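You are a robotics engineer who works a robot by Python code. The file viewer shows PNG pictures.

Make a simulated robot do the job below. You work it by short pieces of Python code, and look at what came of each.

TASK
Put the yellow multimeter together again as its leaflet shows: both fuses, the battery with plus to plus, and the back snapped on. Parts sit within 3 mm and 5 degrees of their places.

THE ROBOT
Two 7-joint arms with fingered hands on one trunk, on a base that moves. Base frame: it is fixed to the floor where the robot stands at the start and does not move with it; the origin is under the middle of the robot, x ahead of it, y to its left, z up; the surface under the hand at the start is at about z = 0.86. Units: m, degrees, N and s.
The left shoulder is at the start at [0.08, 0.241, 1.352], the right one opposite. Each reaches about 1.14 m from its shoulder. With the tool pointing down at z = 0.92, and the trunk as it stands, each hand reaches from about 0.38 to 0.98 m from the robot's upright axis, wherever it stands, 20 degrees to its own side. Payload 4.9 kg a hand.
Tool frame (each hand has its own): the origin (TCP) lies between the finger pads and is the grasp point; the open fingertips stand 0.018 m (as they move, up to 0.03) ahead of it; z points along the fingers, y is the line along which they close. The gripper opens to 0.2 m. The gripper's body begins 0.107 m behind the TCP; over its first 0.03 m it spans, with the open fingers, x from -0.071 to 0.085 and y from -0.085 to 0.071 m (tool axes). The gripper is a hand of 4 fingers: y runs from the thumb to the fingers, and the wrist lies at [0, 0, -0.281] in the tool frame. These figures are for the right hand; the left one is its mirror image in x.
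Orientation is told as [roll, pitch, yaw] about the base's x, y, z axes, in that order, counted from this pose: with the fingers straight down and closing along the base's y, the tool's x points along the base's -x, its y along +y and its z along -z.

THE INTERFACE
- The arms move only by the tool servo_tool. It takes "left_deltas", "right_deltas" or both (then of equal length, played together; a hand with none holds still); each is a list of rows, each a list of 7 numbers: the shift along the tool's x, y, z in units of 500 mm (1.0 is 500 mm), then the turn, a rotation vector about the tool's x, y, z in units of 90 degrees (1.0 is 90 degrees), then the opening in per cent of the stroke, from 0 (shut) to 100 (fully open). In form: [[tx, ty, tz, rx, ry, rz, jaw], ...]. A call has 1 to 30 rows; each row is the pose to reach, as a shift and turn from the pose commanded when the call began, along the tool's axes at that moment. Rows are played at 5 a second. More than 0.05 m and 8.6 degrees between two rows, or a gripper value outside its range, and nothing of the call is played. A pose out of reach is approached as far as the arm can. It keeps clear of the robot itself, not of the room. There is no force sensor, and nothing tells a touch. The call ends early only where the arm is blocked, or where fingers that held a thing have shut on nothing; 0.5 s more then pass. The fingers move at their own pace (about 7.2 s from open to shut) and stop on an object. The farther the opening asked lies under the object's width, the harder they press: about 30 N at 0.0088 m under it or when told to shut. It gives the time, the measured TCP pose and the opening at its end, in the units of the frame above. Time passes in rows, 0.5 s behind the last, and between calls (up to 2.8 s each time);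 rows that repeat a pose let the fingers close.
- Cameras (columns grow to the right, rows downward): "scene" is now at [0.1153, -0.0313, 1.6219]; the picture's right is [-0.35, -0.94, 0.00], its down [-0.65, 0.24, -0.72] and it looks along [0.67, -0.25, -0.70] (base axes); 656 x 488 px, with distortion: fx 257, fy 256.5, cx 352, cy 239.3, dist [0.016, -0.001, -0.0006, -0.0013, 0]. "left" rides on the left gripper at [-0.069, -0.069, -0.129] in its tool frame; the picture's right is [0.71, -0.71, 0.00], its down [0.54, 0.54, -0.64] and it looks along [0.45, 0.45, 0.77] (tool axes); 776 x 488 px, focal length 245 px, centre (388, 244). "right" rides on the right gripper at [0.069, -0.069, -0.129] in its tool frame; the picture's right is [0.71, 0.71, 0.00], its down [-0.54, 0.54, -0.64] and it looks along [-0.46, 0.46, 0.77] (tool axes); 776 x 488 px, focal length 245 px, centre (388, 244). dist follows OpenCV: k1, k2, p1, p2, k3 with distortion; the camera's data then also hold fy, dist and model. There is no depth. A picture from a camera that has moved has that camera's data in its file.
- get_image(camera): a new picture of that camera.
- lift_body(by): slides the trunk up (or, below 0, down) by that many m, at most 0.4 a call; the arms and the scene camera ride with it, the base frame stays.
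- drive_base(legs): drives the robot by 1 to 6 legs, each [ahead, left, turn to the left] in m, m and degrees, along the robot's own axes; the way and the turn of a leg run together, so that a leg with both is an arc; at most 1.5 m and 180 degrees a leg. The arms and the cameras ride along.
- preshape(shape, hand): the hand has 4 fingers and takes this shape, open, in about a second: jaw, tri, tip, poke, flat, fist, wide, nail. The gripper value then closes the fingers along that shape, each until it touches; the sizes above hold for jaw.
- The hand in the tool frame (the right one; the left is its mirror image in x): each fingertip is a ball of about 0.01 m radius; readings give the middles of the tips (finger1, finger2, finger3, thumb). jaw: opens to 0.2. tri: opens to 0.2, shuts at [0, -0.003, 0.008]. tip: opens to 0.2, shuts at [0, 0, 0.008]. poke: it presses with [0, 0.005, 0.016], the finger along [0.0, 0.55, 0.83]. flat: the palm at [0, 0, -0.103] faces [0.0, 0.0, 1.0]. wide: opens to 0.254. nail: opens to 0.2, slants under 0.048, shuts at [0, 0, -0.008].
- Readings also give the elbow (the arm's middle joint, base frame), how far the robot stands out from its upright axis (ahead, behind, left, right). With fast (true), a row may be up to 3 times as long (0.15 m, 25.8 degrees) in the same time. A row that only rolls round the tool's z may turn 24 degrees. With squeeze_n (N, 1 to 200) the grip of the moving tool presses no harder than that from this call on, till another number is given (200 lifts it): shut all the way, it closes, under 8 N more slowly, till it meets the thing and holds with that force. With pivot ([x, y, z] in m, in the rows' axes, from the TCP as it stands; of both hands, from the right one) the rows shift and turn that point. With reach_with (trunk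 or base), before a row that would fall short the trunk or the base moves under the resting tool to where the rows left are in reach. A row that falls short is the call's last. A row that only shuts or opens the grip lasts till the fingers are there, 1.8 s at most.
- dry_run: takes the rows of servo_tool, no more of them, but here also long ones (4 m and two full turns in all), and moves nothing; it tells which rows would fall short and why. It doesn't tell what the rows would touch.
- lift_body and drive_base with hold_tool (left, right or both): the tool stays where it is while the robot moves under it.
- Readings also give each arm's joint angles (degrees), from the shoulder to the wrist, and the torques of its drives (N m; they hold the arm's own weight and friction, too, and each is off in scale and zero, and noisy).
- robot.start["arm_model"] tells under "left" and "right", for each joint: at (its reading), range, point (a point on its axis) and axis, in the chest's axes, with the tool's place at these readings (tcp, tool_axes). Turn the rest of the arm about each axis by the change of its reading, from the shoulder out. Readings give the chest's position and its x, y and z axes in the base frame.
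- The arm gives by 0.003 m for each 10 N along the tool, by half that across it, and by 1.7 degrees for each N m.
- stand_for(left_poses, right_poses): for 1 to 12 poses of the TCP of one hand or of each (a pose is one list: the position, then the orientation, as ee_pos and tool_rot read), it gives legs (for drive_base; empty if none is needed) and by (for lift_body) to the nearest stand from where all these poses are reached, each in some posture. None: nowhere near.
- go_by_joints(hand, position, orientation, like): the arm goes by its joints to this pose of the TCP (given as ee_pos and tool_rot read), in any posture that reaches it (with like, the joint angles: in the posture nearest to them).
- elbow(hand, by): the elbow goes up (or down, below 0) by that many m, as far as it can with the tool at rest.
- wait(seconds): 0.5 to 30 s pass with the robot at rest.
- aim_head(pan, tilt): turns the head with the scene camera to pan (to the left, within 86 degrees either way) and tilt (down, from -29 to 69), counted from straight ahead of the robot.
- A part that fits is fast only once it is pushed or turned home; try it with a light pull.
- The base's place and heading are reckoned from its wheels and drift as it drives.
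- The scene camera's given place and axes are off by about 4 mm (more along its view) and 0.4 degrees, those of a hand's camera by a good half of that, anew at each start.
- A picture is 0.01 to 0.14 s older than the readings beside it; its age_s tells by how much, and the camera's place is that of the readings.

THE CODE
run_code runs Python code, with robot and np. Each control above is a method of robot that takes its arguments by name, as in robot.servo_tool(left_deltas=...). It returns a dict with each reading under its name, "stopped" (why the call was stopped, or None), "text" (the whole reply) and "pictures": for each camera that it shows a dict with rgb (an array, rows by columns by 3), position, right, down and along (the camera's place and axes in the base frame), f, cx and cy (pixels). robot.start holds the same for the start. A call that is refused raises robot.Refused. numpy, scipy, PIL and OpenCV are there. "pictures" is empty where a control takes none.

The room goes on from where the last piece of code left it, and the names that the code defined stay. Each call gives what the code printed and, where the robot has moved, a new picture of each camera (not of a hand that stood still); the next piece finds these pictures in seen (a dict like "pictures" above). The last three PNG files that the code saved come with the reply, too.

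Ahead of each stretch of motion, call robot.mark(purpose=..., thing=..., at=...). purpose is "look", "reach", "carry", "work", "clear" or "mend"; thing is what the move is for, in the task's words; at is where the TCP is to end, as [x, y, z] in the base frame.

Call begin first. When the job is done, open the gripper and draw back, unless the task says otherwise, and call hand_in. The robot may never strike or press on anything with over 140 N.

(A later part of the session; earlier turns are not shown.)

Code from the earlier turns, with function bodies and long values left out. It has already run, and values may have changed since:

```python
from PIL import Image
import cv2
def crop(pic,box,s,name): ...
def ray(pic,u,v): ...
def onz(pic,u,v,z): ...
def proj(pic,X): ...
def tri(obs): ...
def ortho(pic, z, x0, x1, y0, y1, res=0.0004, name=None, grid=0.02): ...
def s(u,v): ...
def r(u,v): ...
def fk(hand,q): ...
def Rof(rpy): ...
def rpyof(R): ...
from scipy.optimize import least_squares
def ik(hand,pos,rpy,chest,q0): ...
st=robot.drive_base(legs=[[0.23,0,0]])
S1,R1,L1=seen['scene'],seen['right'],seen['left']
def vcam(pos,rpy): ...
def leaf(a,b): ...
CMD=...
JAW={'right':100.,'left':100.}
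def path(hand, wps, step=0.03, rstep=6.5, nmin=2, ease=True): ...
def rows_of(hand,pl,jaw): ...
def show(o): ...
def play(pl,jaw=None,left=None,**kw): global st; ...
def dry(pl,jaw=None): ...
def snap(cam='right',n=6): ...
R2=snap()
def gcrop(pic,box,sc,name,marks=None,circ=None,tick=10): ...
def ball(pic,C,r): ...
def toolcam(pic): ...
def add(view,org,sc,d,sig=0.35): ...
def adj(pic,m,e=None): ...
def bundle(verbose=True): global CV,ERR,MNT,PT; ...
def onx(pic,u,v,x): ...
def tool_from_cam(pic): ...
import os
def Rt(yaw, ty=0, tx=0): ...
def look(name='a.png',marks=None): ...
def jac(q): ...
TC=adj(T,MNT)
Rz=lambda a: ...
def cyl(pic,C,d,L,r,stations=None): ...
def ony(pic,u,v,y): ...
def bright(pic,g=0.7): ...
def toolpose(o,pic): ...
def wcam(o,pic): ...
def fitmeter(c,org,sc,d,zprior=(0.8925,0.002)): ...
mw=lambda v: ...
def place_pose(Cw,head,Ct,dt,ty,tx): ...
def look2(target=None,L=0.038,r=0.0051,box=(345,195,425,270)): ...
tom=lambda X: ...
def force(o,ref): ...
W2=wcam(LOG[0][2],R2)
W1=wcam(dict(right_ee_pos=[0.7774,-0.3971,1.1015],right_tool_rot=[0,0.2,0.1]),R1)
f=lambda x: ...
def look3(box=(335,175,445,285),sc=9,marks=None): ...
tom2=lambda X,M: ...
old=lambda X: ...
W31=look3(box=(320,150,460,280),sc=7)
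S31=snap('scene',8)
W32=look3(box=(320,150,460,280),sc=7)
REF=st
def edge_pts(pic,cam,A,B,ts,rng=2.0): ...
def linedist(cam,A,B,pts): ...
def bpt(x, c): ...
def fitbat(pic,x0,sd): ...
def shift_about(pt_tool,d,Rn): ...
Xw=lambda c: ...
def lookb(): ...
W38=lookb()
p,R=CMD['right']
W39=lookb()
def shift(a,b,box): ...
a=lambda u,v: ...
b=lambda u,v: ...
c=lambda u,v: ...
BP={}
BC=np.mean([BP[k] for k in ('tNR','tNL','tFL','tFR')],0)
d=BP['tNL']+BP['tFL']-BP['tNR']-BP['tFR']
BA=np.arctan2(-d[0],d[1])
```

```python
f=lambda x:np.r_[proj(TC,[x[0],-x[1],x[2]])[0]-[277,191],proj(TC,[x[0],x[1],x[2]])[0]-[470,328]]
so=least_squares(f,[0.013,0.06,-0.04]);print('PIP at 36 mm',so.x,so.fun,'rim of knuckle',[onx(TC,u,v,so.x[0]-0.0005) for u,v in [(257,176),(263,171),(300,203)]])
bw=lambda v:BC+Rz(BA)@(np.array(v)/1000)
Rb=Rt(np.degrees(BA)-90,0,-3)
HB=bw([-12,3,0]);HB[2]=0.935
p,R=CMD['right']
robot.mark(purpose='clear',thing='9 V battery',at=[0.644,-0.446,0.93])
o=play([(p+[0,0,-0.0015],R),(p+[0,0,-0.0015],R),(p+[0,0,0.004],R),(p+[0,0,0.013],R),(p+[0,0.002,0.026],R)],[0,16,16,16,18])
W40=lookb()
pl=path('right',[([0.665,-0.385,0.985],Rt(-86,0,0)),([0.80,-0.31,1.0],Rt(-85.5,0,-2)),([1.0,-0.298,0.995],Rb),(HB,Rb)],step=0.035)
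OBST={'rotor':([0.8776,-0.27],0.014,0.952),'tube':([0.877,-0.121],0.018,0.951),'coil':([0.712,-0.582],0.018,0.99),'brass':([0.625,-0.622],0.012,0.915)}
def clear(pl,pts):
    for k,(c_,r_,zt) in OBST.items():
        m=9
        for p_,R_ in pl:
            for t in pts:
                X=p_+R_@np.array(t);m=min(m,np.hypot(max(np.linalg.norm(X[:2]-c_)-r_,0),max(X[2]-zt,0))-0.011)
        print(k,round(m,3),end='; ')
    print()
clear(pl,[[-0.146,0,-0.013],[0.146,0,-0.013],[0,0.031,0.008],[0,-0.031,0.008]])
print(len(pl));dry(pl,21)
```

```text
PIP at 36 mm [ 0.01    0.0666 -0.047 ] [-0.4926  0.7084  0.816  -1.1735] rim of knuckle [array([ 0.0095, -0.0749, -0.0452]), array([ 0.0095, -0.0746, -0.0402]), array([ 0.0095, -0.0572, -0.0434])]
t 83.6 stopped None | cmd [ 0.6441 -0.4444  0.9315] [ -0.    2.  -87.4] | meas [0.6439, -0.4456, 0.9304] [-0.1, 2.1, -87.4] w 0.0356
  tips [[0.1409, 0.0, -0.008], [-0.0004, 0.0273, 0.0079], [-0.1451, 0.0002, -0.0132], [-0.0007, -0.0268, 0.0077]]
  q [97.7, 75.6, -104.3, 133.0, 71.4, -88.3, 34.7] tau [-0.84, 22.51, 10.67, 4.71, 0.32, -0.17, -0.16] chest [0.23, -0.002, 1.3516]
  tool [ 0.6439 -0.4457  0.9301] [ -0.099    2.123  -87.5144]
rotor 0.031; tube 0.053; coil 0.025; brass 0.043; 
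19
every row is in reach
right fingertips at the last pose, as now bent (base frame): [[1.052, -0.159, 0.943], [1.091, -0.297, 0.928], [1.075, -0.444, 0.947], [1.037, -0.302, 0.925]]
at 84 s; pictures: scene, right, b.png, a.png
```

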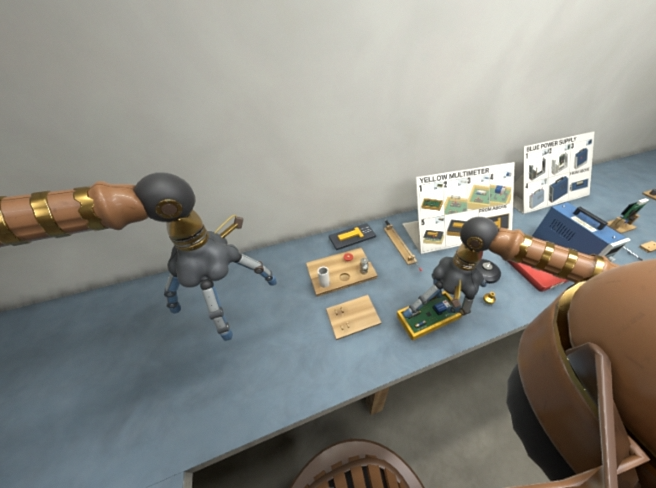

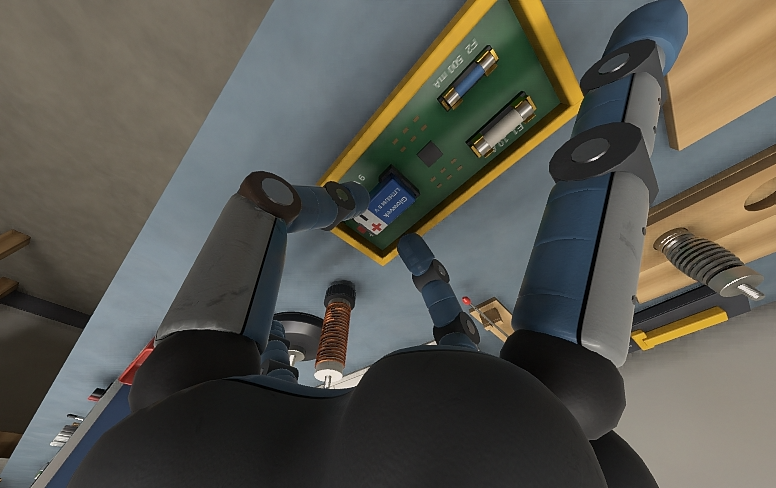

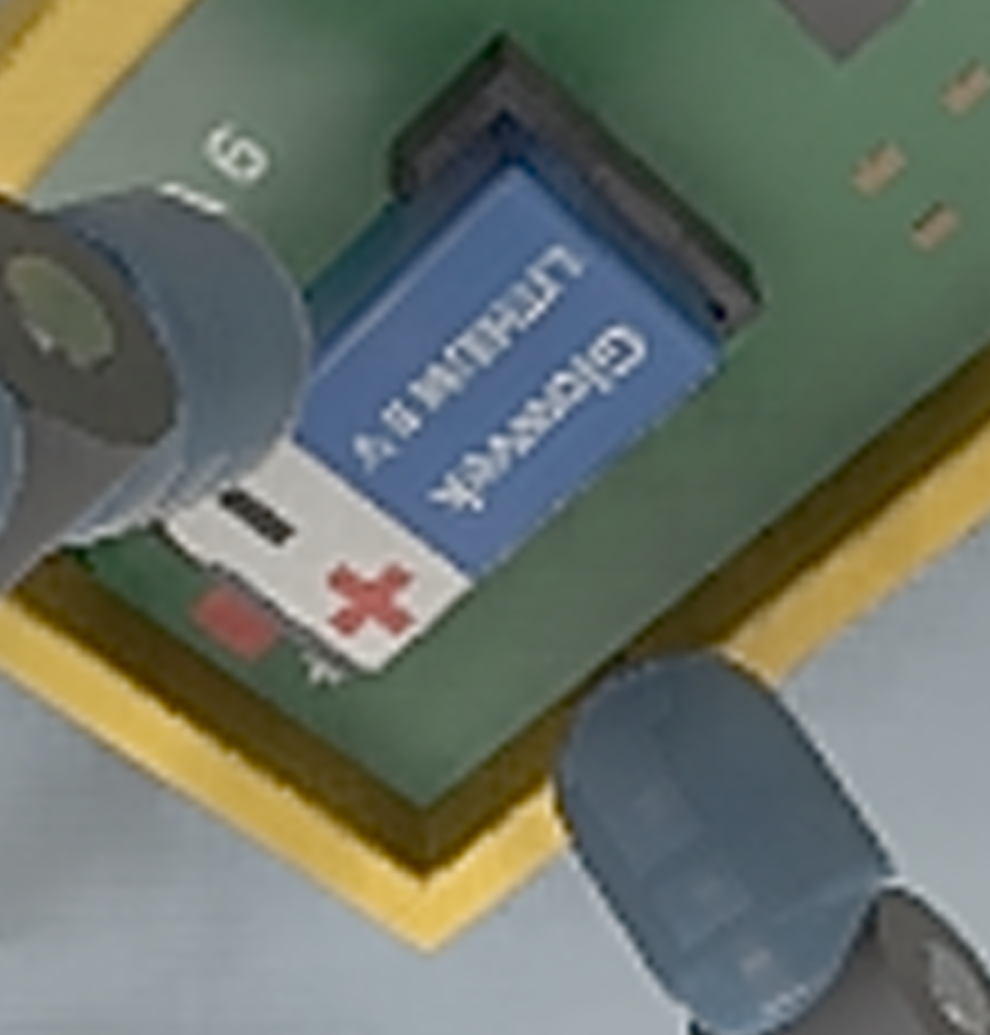

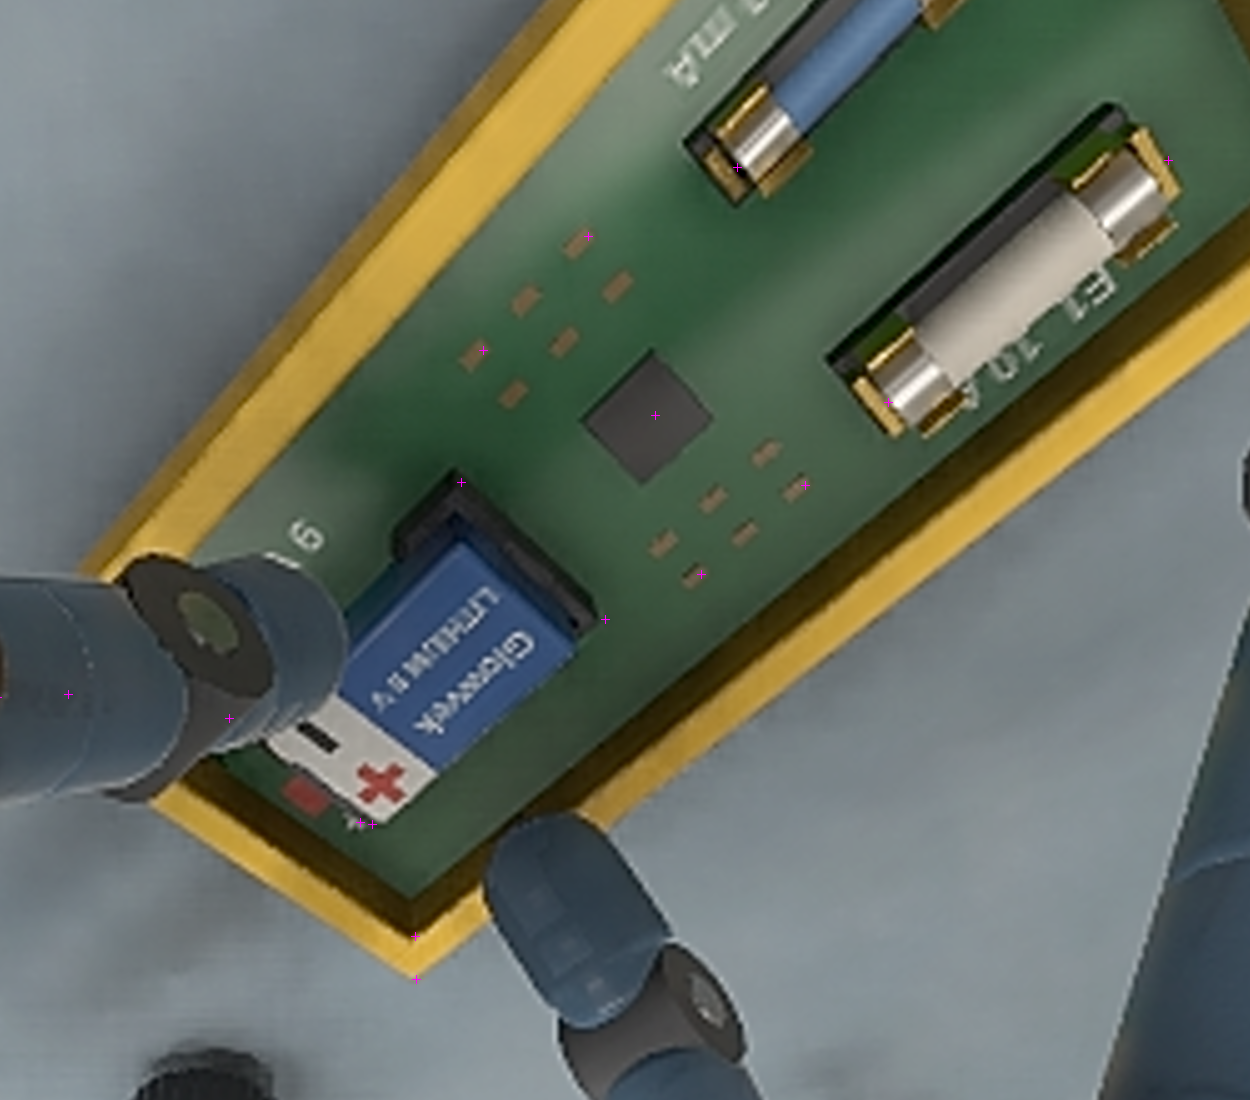

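```python
X40=fitmeter(W40,(300,70),5,dict(iFR=(413,939),r1=(474,356),r2=(579,243),r3=(695,577),r4=(795,489),chip=(647,418),F1a=(878,406),F1b=(1157,163),F2a=(727,175)))
def onmx(w,u,v,M,xm):
    o_,d_=ray(w,u,v);ex=Rz(M[3])[:,0];return tom2(o_+d_*(xm/1000-(o_-M[:3])@ex)/(d_@ex),M)
print('white fuse cap joints',onmx(W40,300+935/5,70+360/5,X40,18.9),onmx(W40,300+1094/5,70+221/5,X40,18.9))
print('blue fuse cap joint',onmx(W40,300+789/5,70+119/5,X40,-18.9),onmx(W40,300+890/5,70+25/5,X40,-18.9))
print('battery band middle',onmx(W40,335+382/9,160+512/9,X40,0))
robot.mark(purpose='reach',thing='back of the multimeter',at=[*bw([-3,3,0])[:2].round(4),0.893])
o=play(pl,21);REF=st
W41=wcam(st,snap());print(W41['tp'],rpyof(W41['tR']))
gcrop(bright(W41,0.6),(280,90,500,310),5,'a.png',marks=proj(W41,list(BP.values())))
ortho(W41,0.8755,1.0,1.18,-0.42,-0.18,0.00022,'b.png',0.02);
```

```text
meter [ 0.6416 -0.4019  0.8928] 3.71 sd [0.0002 0.0001 0.0004 0.0023] res [-0.2 -0.1  0.1 -0.1  0.  -0.1 -0.   0.1  0.4 -0.1 -0.1  0.4  0.2 -0.
 -0.3  0.1 -0.3 -0.3]
white fuse cap joints [18.9 38.1 -0.3] [18.9 61.5 -0.2]
blue fuse cap joint [-18.9  41.1   0.5] [-18.9  54.3   3.5]
battery band middle [  0.  -51.6  10.1]
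t 87.9 stopped None | cmd [ 1.063  -0.2972  0.935 ] [  3.    0.  -85.3] | meas [1.0626, -0.3001, 0.9339] [2.7, 0.1, -85.4] w 0.0417
  tips [[0.1431, 0.0003, -0.0111], [-0.0005, 0.0297, 0.008], [-0.1451, 0.0002, -0.0132], [-0.0001, -0.0318, 0.0085]]
  q [38.9, 76.5, -88.0, 70.4, 75.3, -84.7, 27.1] tau [-0.11, 37.44, 12.38, 3.22, 0.07, -0.09, -0.13] chest [0.2333, -0.0019, 1.3516]
[ 1.0621 -0.2993  0.9335] [  2.6173   0.1408 -85.4747]
at 88 s; pictures: scene, right, a.png, b.png
```

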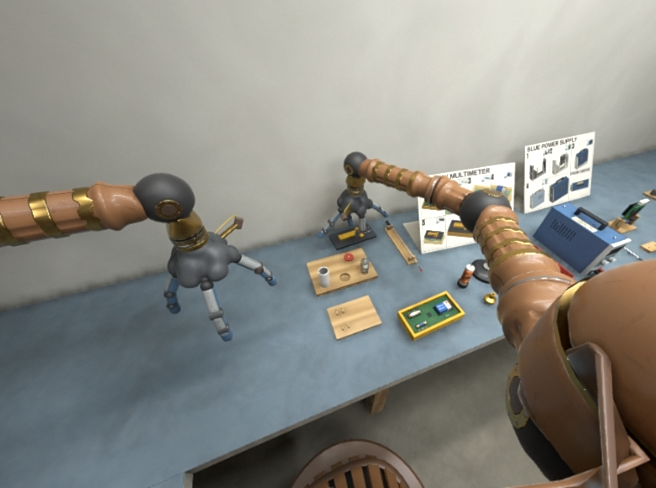

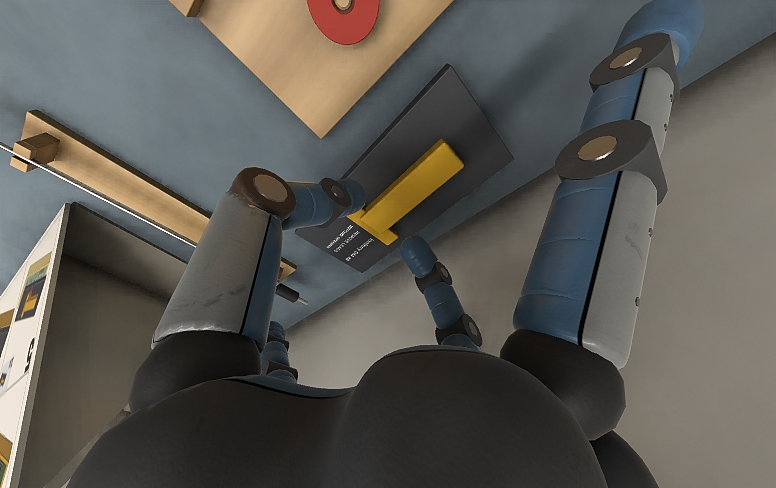

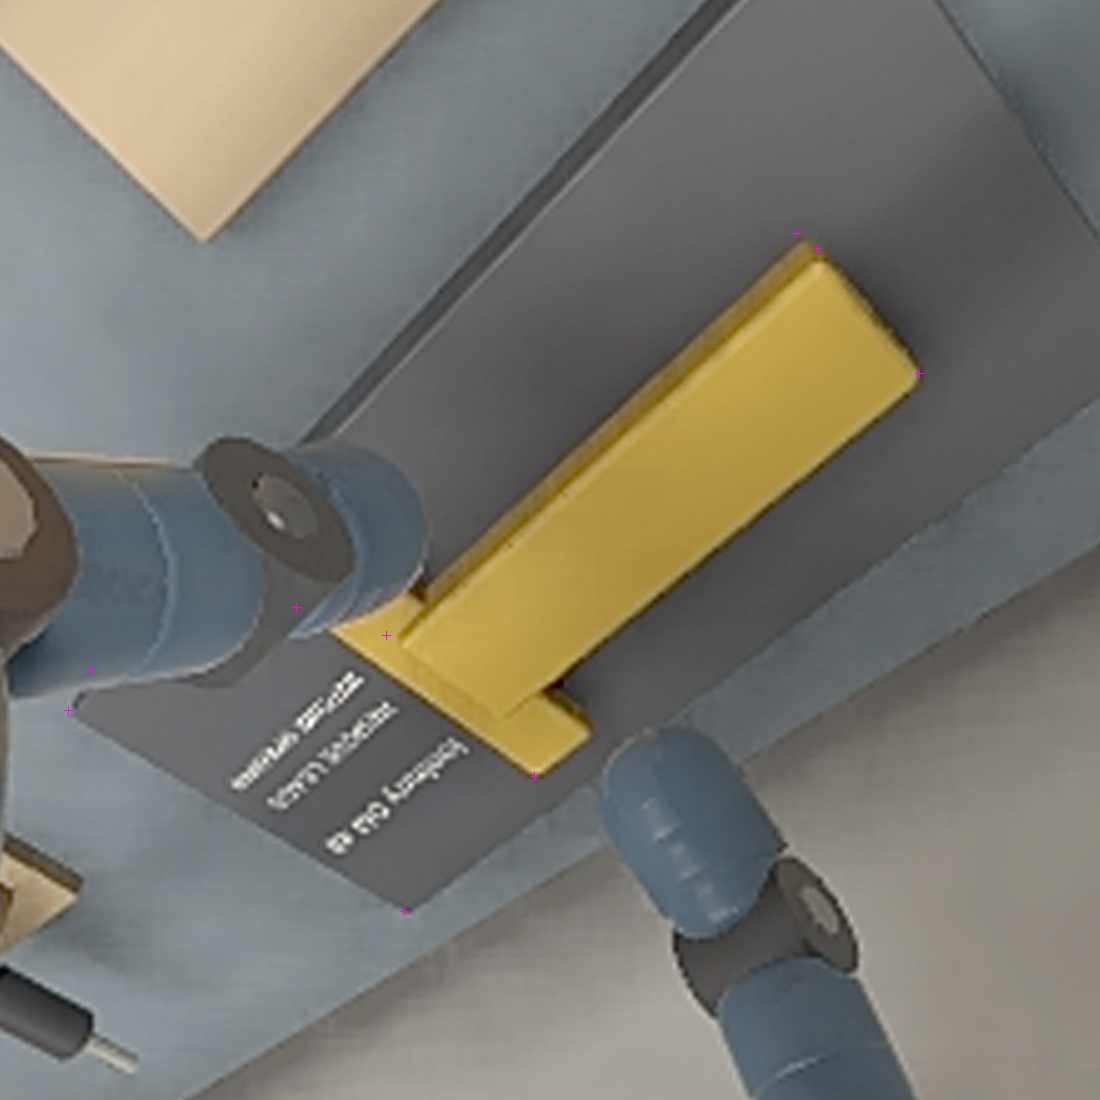

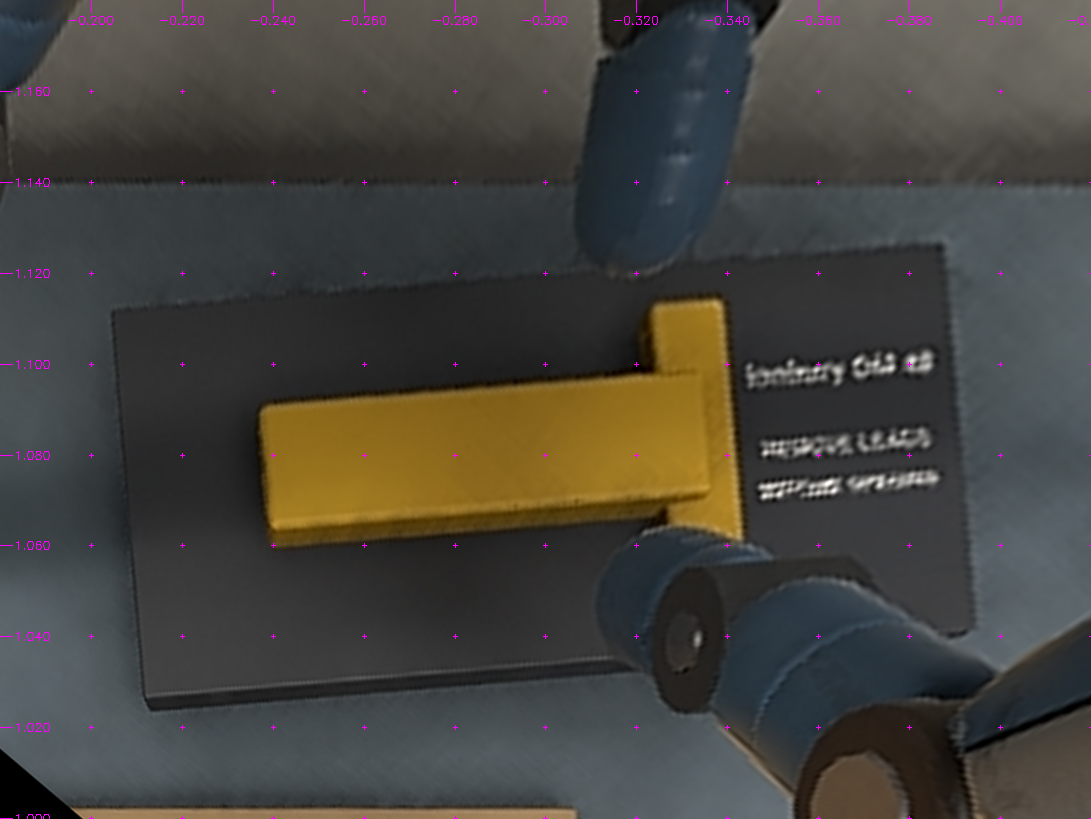

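```python
X38=fitmeter(W38,(300,70),5,dict(iFR=(424,1052),r1=(504,419),r2=(627,293),r3=(751,668),r4=(871,571),chip=(702,492),F1a=(974,484),F2a=(807,219)))
ims=[]
for xm,L,r_,zs,box in [(-18.9,0.032,0.00315,(-2.9,1.7),(445,35,535,125)),(18.9,0.038,0.0051,(-1.2,3.5),(475,95,565,185))]:
    row=[]
    for z in zs:
        gcrop(bright(W38,0.7),box,6,'t.png',circ=cyl(W38,X38[:3]+Rz(X38[3])@np.array([xm,49.8,z])/1000,Rz(X38[3])@[0,1,0],L,r_));row.append(np.array(Image.open('t.png')))
    ims.append(np.hstack(row))
os.remove('t.png');Image.fromarray(np.vstack(ims)).save('a.png')
d_=lambda u,v:(W41,280+u/5,90+v/5)
for nm,ob in dict(tNR=[a(247,108),b(70,160),d_(68,710)],tFR=[a(64,356),b(163,429),d_(408,914)],tFL=[a(816,716),b(1028,411),(W41,514,158.5)],hFL=[a(772,645),b(879,371),c(905,697),d_(923,377)],hNL=[a(838,581),b(879,288),c(935,642),d_(821,256)],hNR=[a(462,392),b(400,301),c(275,440),d_(399,640)]).items():
    print(nm,*tri(ob))
print('wall foot',onz(W41,280+200/5,90+1093/5,0.86),onz(W41,280+1100/5,90+548/5,0.86))
```

```text
meter [ 0.6425 -0.4016  0.8935] 3.44 sd [0.0002 0.0001 0.0004 0.0025] res [-0.1  0.1  0.1  0.4  0.4  0.1 -0.2 -0.3 -0.1 -0.2 -0.2  0.3  0.1 -0.1
 -0.1 -0.3]
tNR [ 1.0408 -0.3943  0.8751] [0.0004, 0.0003, 0.0]
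tFR [ 1.1258 -0.387   0.8757] [0.0016, 0.0011, 0.0006]
tFL [ 1.1118 -0.2042  0.8749] [0.001, 0.0006, 0.0004]
hFL [ 1.0837 -0.2368  0.8869] [0.0007, 0.0001, 0.0008, 0.0003]
hNL [ 1.0585 -0.2387  0.8858] [0.0006, 0.0006, 0.0008, 0.0005]
hNR [ 1.0653 -0.3297  0.8866] [0.0015, 0.0017, 0.0008, 0.0008]
wall foot [ 1.153  -0.4968  0.86  ] [ 1.1539 -0.2279  0.86  ]
at 88 s; pictures: a.png
```

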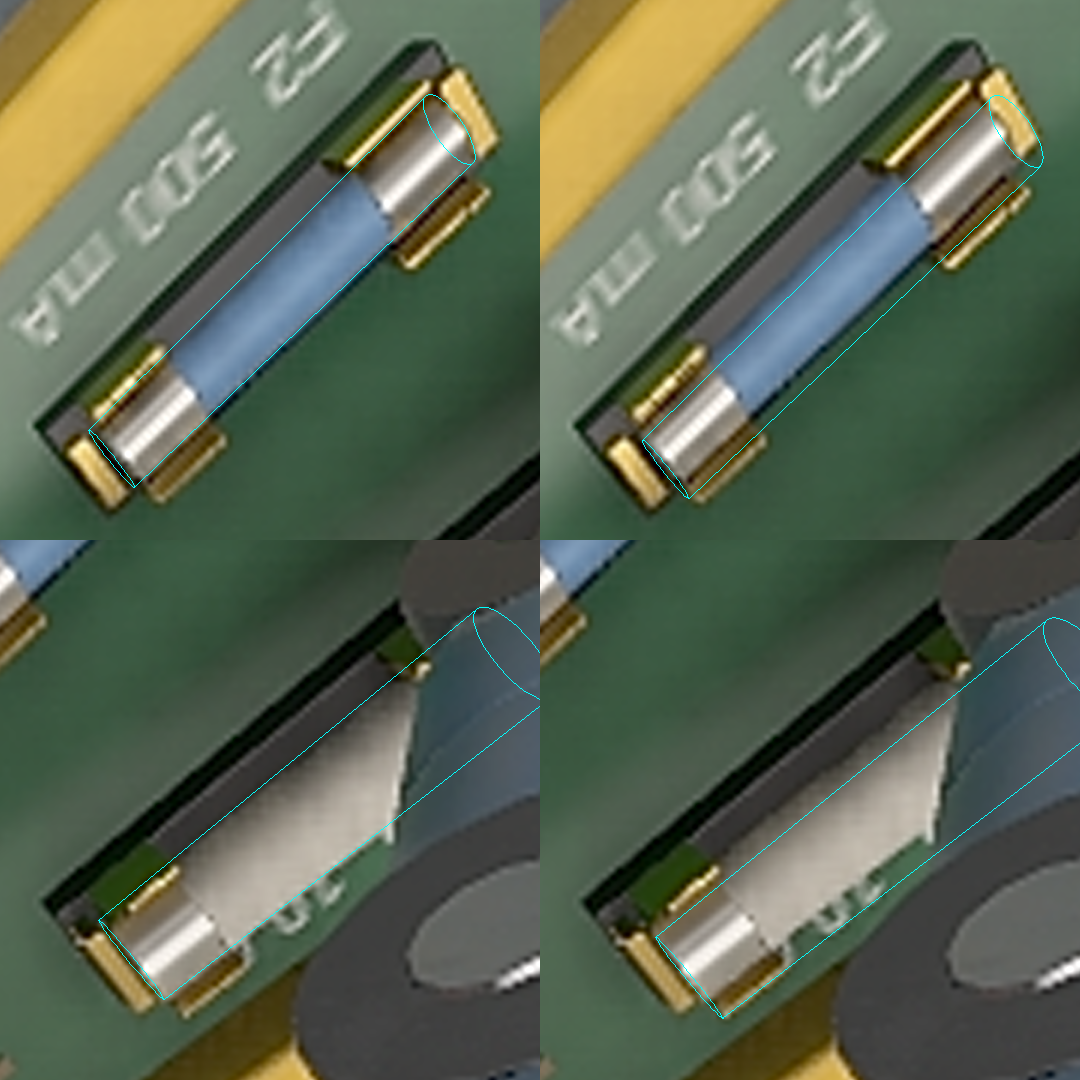

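```python
BC=np.array([1.0759,-0.2992,0.8752])
Rb=Rt(np.degrees(BA)-90,0,-1.2);G=bw([-8.3,4,0]);G[2]=0.894
o=play(path('right',[(G+[0,0,0.02],Rb),(G,Rb)],nmin=6),25)
print(force(st,REF))
W42=wcam(st,snap());print(W42['tp'],rpyof(W42['tR']))
gcrop(bright(W42,0.6),(270,50,550,320),4,'a.png',marks=proj(W42,list(BP.values())),circ=[ball(TC,np.array(c_),0.01) for c_ in st['right_fingertips']])
```

```text
t 89.4 stopped None | cmd [ 1.0673 -0.2959  0.894 ] [  1.2   0.  -85.3] | meas [1.0686, -0.2981, 0.8952] [1.3, 0.3, -85.4] w 0.0504
  tips [[0.1431, 0.0003, -0.0111], [-0.0003, 0.0341, 0.0078], [-0.1451, 0.0002, -0.0132], [0.0003, -0.0344, 0.0086]]
  q [36.2, 74.6, -89.3, 64.5, 75.3, -82.5, 24.5] tau [-1.17, 33.84, 9.67, 2.91, 0.24, -0.14, -0.16] chest [0.2325, -0.0021, 1.3516]
[ 0.2 -0.8  5.7]
[ 1.0687 -0.2978  0.8947] [  1.317    0.2333 -85.4217]
at 89 s; pictures: scene, right, a.png
```

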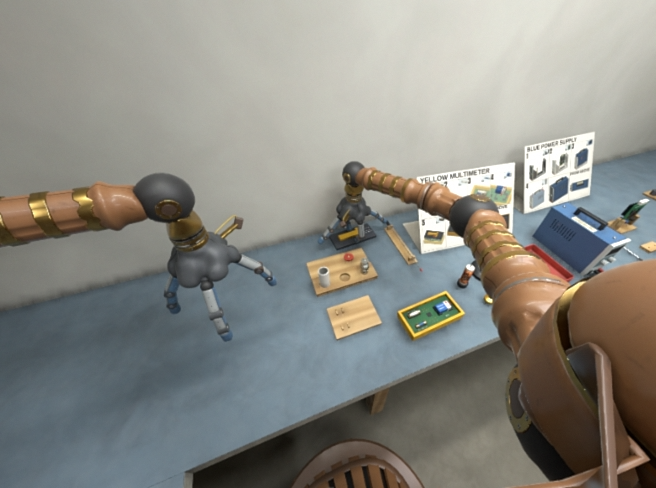

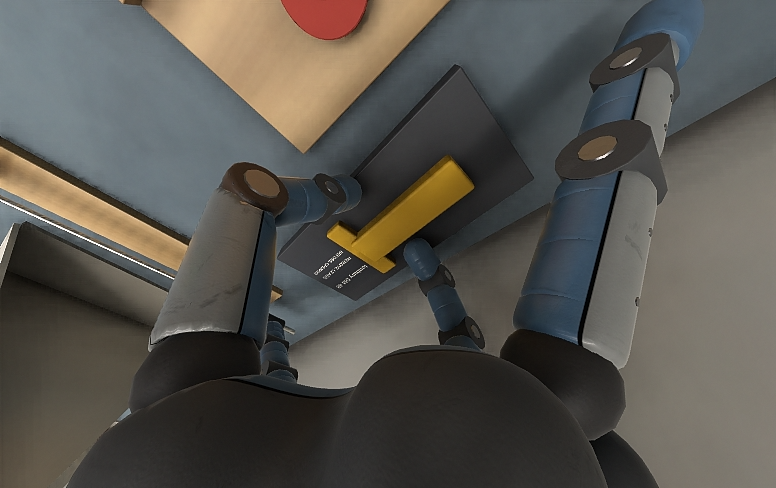

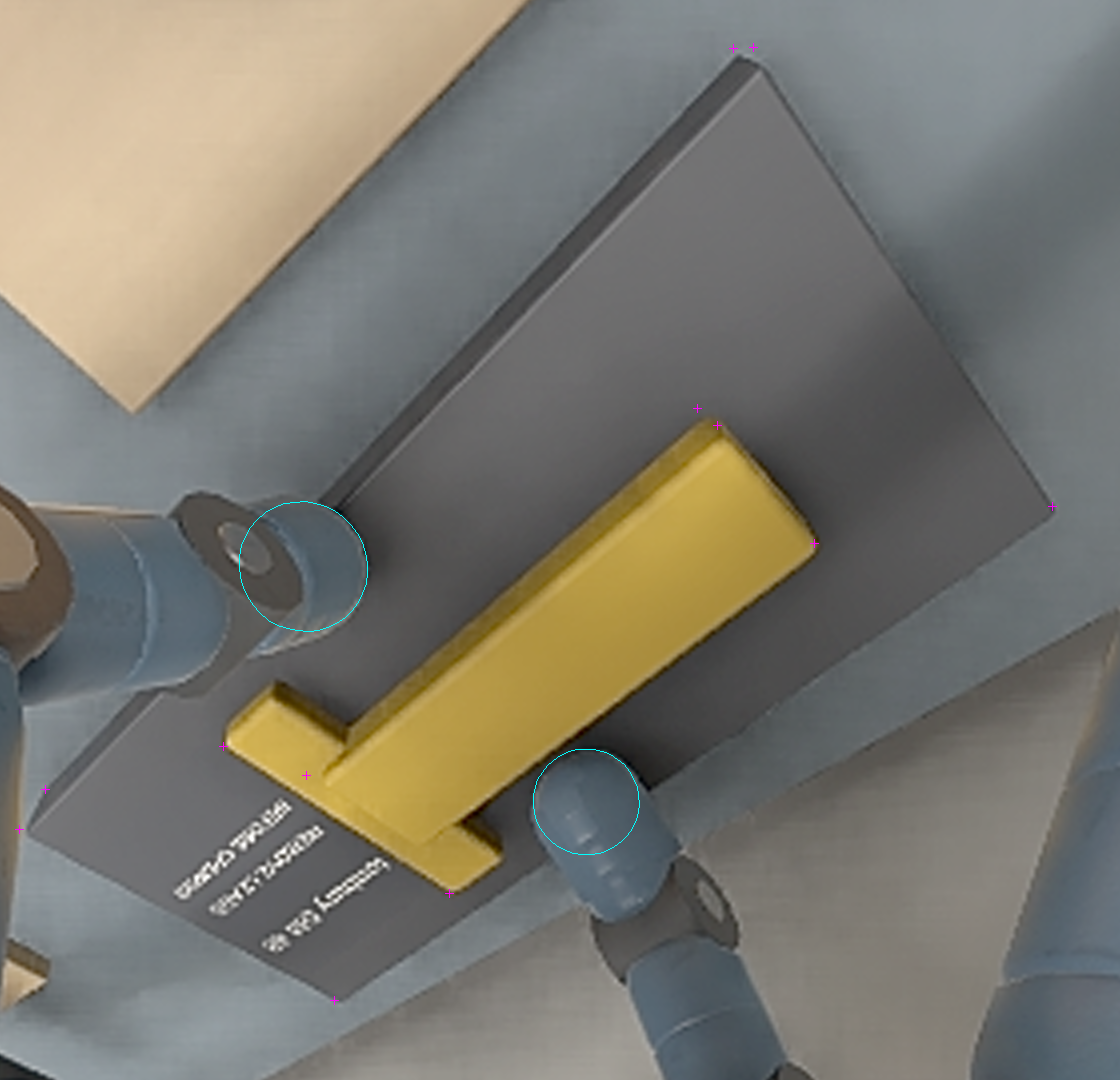

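```python
p,R=CMD['right'];R0_=Rt(np.degrees(BA)-90,0,0)
p2=p+[0.004,0.0008,-0.0002]
o=play([(p+[0.0003,0,0],R),(p+[0.0018,0.0004,0],Rt(np.degrees(BA)-90,0,-0.6)),(p2,R0_),(p2,R0_),(p2,R0_)],[20,17,15,0,0],squeeze_n=12)
print(force(st,REF))
def lookk():
    W=wcam(st,snap());print('  tool',W['tp'],rpyof(W['tR']))
    gcrop(bright(W,0.6),(265,40,555,320),4,'a.png',circ=[ball(TC,np.array(c_),0.01) for c_ in st['right_fingertips']]);return W
W43=lookk()
```

```text
t 91.7 stopped None | cmd [ 1.0713 -0.2951  0.8938] [  0.    0.  -85.3] | meas [1.0716, -0.2974, 0.8946] [-0.4, 0.2, -85.3] w 0.0473
  tips [[0.1199, 0.0003, 0.0056], [-0.0011, 0.0279, 0.0061], [-0.1147, -0.0004, 0.0066], [-0.0002, -0.0335, 0.0086]]
  q [34.3, 74.8, -88.9, 61.1, 76.3, -83.6, 22.7] tau [-1.46, 35.92, 10.5, 2.84, -0.1, 1.12, -0.11] chest [0.2322, -0.0022, 1.3515]
[-4.1 -1.1  5.1]
  tool [ 1.072  -0.2971  0.8944] [ -0.3538   0.1855 -85.3446]
at 92 s; pictures: scene, right, a.png
```

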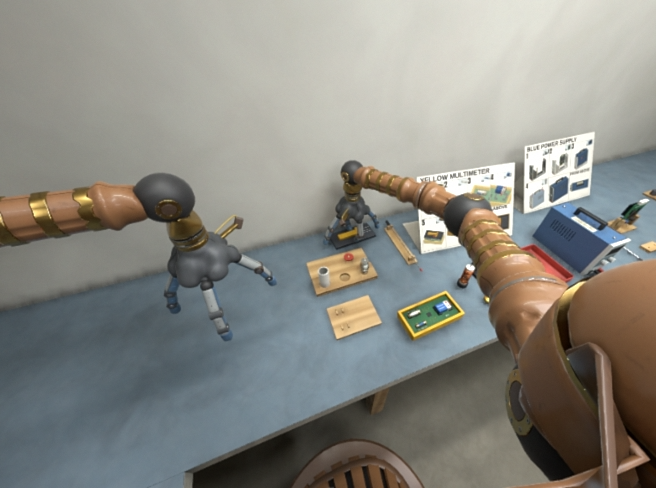

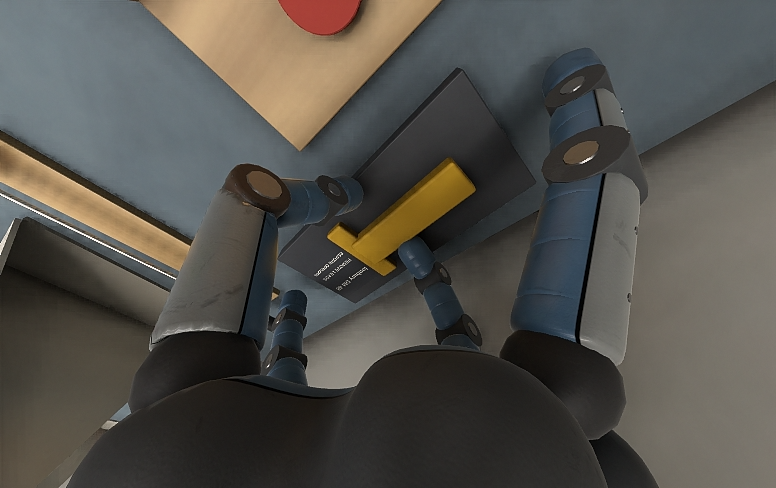

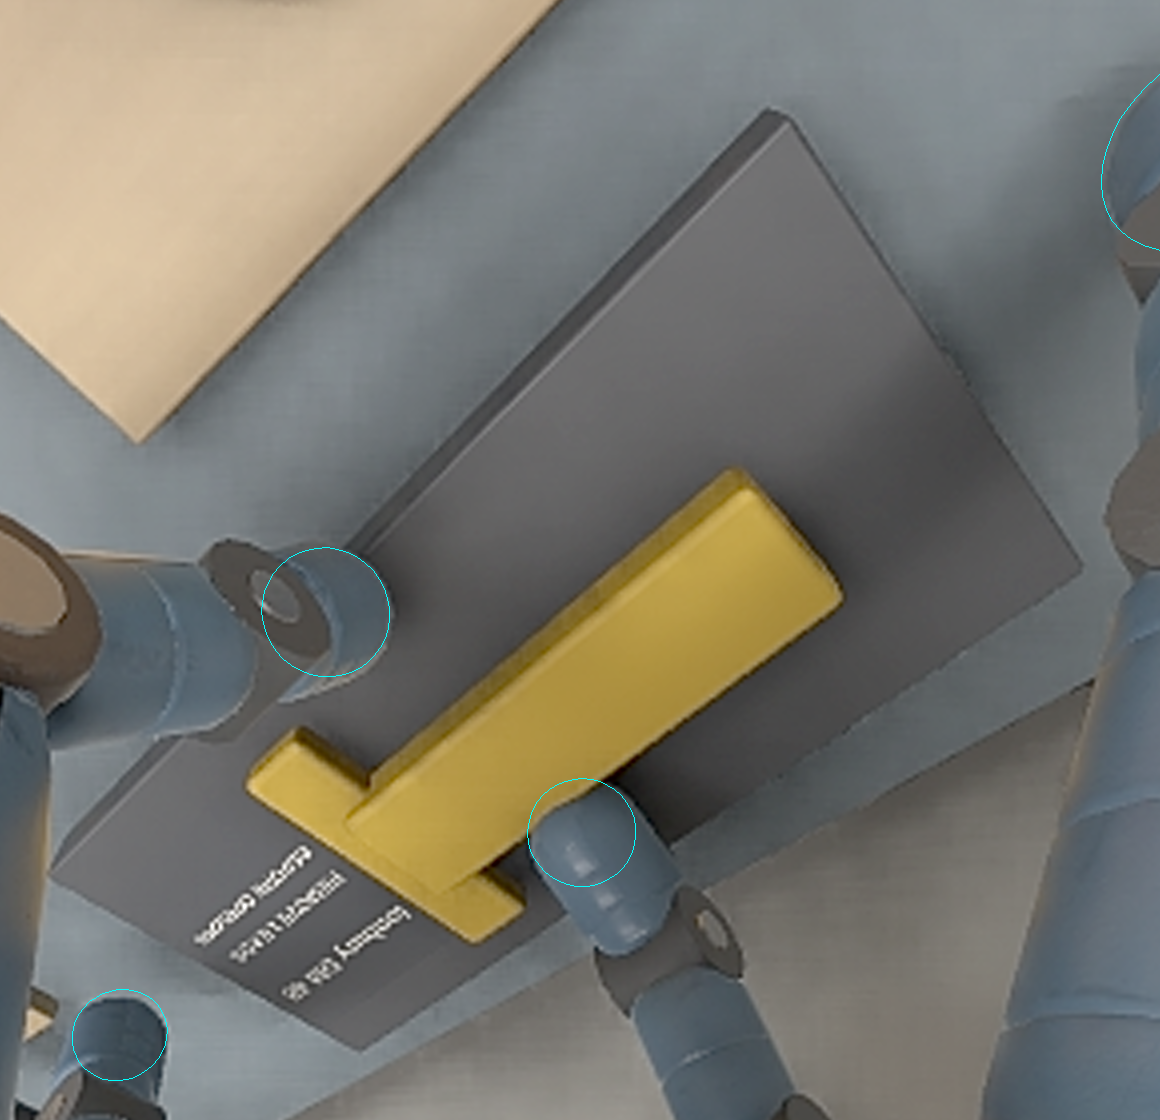

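```python
k_=lambda u,v:onz(W43,265+u/4,40+v/4,0.8752)
cs=np.array([k_(790,118),k_(1084,571),k_(360,1052),k_(48,875)]);print(cs,cs.mean(0),'rack corner',onz(W43,265+137/4,40+444/4,0.868))
robot.mark(purpose='mend',thing='back of the multimeter',at=[1.05,-0.2985,0.897])
p,R=CMD['right'];ex=Rz(BA)[:,0]
pl=[(p-0.0015*ex+[0,0,0.002],R),(p-0.002*ex+[0,0,0.0032],R)]+[(p-s_*ex+[0,0,0.0032],R) for s_ in (0.005,0.010,0.015,0.019,0.0215)]
o=play(pl,25)
print(force(st,REF))
W44=lookk()
```

```text
[[ 1.0317 -0.2105  0.8752]
 [ 1.1178 -0.204   0.8752]
 [ 1.1313 -0.3876  0.8752]
 [ 1.046  -0.3943  0.8752]] [ 1.0817 -0.2991  0.8752] rack corner [ 1.0036 -0.3099  0.868 ]
t 93.6 stopped None | cmd [ 1.0499 -0.2968  0.897 ] [  0.    0.  -85.3] | meas [1.0516, -0.299, 0.8972] [0.5, 0.2, -85.3] w 0.0491
  tips [[0.1472, -0.0002, -0.013], [0.0008, 0.0348, 0.0093], [-0.1456, 0.0006, -0.0129], [0.0001, -0.0347, 0.0082]]
  q [38.2, 74.2, -89.3, 68.3, 74.8, -84.1, 26.1] tau [-0.25, 34.52, 10.92, 3.09, 0.42, -0.67, -0.19] chest [0.2332, -0.0006, 1.3507]
[ 2.3 -0.2  3.1]
  tool [ 1.0515 -0.2985  0.897 ] [  0.4303   0.1642 -85.3344]
at 94 s; pictures: scene, right, a.png
```

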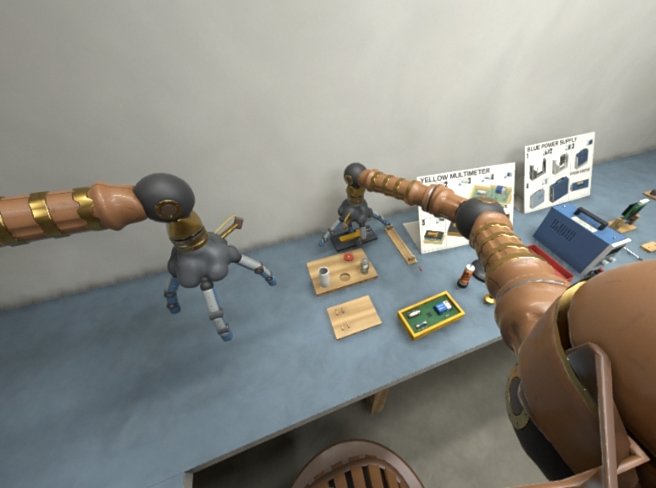

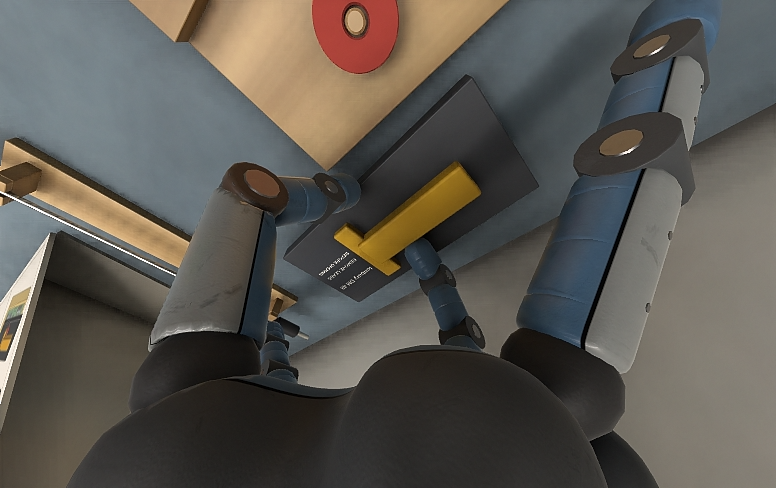

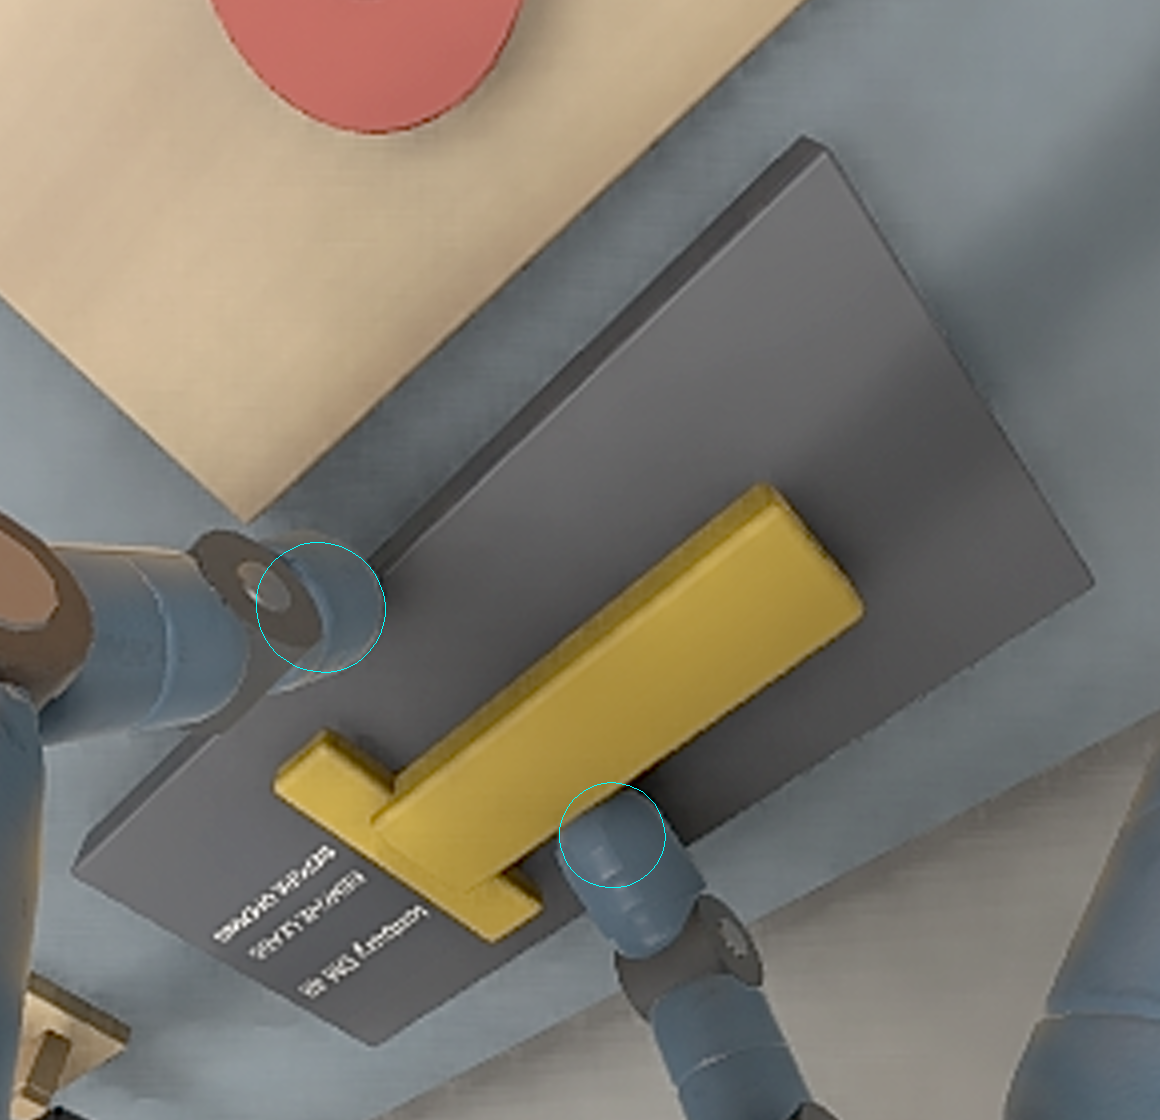

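```python
k_=lambda u,v:onz(W44,265+u/4,40+v/4,0.8752)
cs=np.array([k_(828,149),k_(1096,583),k_(371,1046),k_(72,873)]);d=cs[0]+cs[1]-cs[2]-cs[3];print(cs,cs.mean(0),np.degrees(np.arctan2(-d[0],d[1])),'rack corner',onz(W44,265+244/4,40+526/4,0.868),onz(W44,265+808/4,40,0.868))
MB=np.r_[cs.mean(0),np.arctan2(-d[0],d[1])]
for h in (0.010,0.011,0.012,0.013):
    print(h,[tom2(onz(W44,265+u/4,40+v/4,0.8752+h),MB) for u,v in [(600,645),(720,708)]])
print('stand foot',tom2(onz(W44,265+600/4,40+612/4,0.8752),MB))
f=lambda x:np.r_[proj(TC,[x[0],-x[1]-0.0003,x[2]])[0]-[259,183],proj(TC,[x[0],x[1]-0.0003,x[2]])[0]-[474.5,332]]
so=least_squares(f,[0.013,0.06,-0.04]);print('nail PIP at 22 mm',so.x,so.fun)
```

```text
[[ 1.0182 -0.2095  0.8752]
 [ 1.1039 -0.2039  0.8752]
 [ 1.1143 -0.3886  0.8752]
 [ 1.0296 -0.3938  0.8752]] [ 1.0665 -0.299   0.8752] 3.3740237800511252 rack corner [ 1.0038 -0.3098  0.868 ] [ 1.0044 -0.2028  0.868 ]
0.01 [array([-12. ,  26.9,  10. ]), array([12.3, 34. , 10. ])]
0.011 [array([-12.5,  27.2,  11. ]), array([11.6, 34.2, 11. ])]
0.012 [array([-13.1,  27.5,  12. ]), array([10.9, 34.5, 12. ])]
0.013 [array([-13.6,  27.9,  13. ]), array([10.2, 34.7, 13. ])]
stand foot [-11.9  28.1   0. ]
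nail PIP at 22 mm [ 0.009   0.0727 -0.0476] [-0.1244  0.1808  0.2163 -0.3144]
at 94 s; pictures: none, as the robot has not moved
```

```python
p,R=CMD['right'];Rb=Rt(-86.6)
pl=[(p+[-0.004,0,0],R),(p+[-0.007,0,0],R),(p+[-0.0065,0,0.004],R),(p+[-0.006,0,0.016],R),(p+[-0.014,0,0.027],Rb),(p+[-0.027,0,0.031],Rb)]
o=play(pl,[25,25,28,32,36,40])
robot.mark(purpose='reach',thing='back of the multimeter',at=[1.059,-0.2975,0.877])
o=robot.preshape(shape='nail',hand='right');JAW['right']=100
p,R=CMD['right']
pl=[(p,R),(p,R)]+path('right',[([1.055,-0.296,0.903],Rb)],nmin=5)
o=play(pl,17);REF=st
W45=lookk()
```

```text
t 95.4 stopped None | cmd [ 1.0229 -0.2968  0.928 ] [  0.    0.  -86.6] | meas [1.0241, -0.2976, 0.9268] [0.3, 0.1, -86.6] w 0.0804
  tips [[0.1472, -0.0002, -0.013], [-0.0001, 0.0488, 0.0075], [-0.1456, 0.0006, -0.0129], [-0.0001, -0.0499, 0.0078]]
  q [42.1, 75.4, -89.2, 76.7, 75.3, -86.9, 31.5] tau [-0.68, 35.13, 13.16, 3.28, 0.25, -0.34, -0.16] chest [0.2328, -0.0016, 1.3516]
t 101.4 stopped None | cmd [ 1.055 -0.296  0.903] [  0.    0.  -86.6] | meas [1.0569, -0.2975, 0.9021] [0.2, 0.1, -86.6] w 0.0341
  tips [[0.1447, -0.0005, -0.0127], [-0.0001, 0.0254, -0.0078], [-0.1437, -0.0002, -0.0113], [0.0005, -0.0267, -0.0076]]
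  q [37.2, 74.9, -89.3, 66.8, 75.7, -84.3, 26.8] tau [0.14, 37.24, 11.66, 3.64, 0.12, -0.18, -0.06] chest [0.2333, -0.0017, 1.3504]
  tool [ 1.0573 -0.2978  0.9025] [  0.2063   0.0957 -86.6606]
at 101 s; pictures: scene, right, a.png
```

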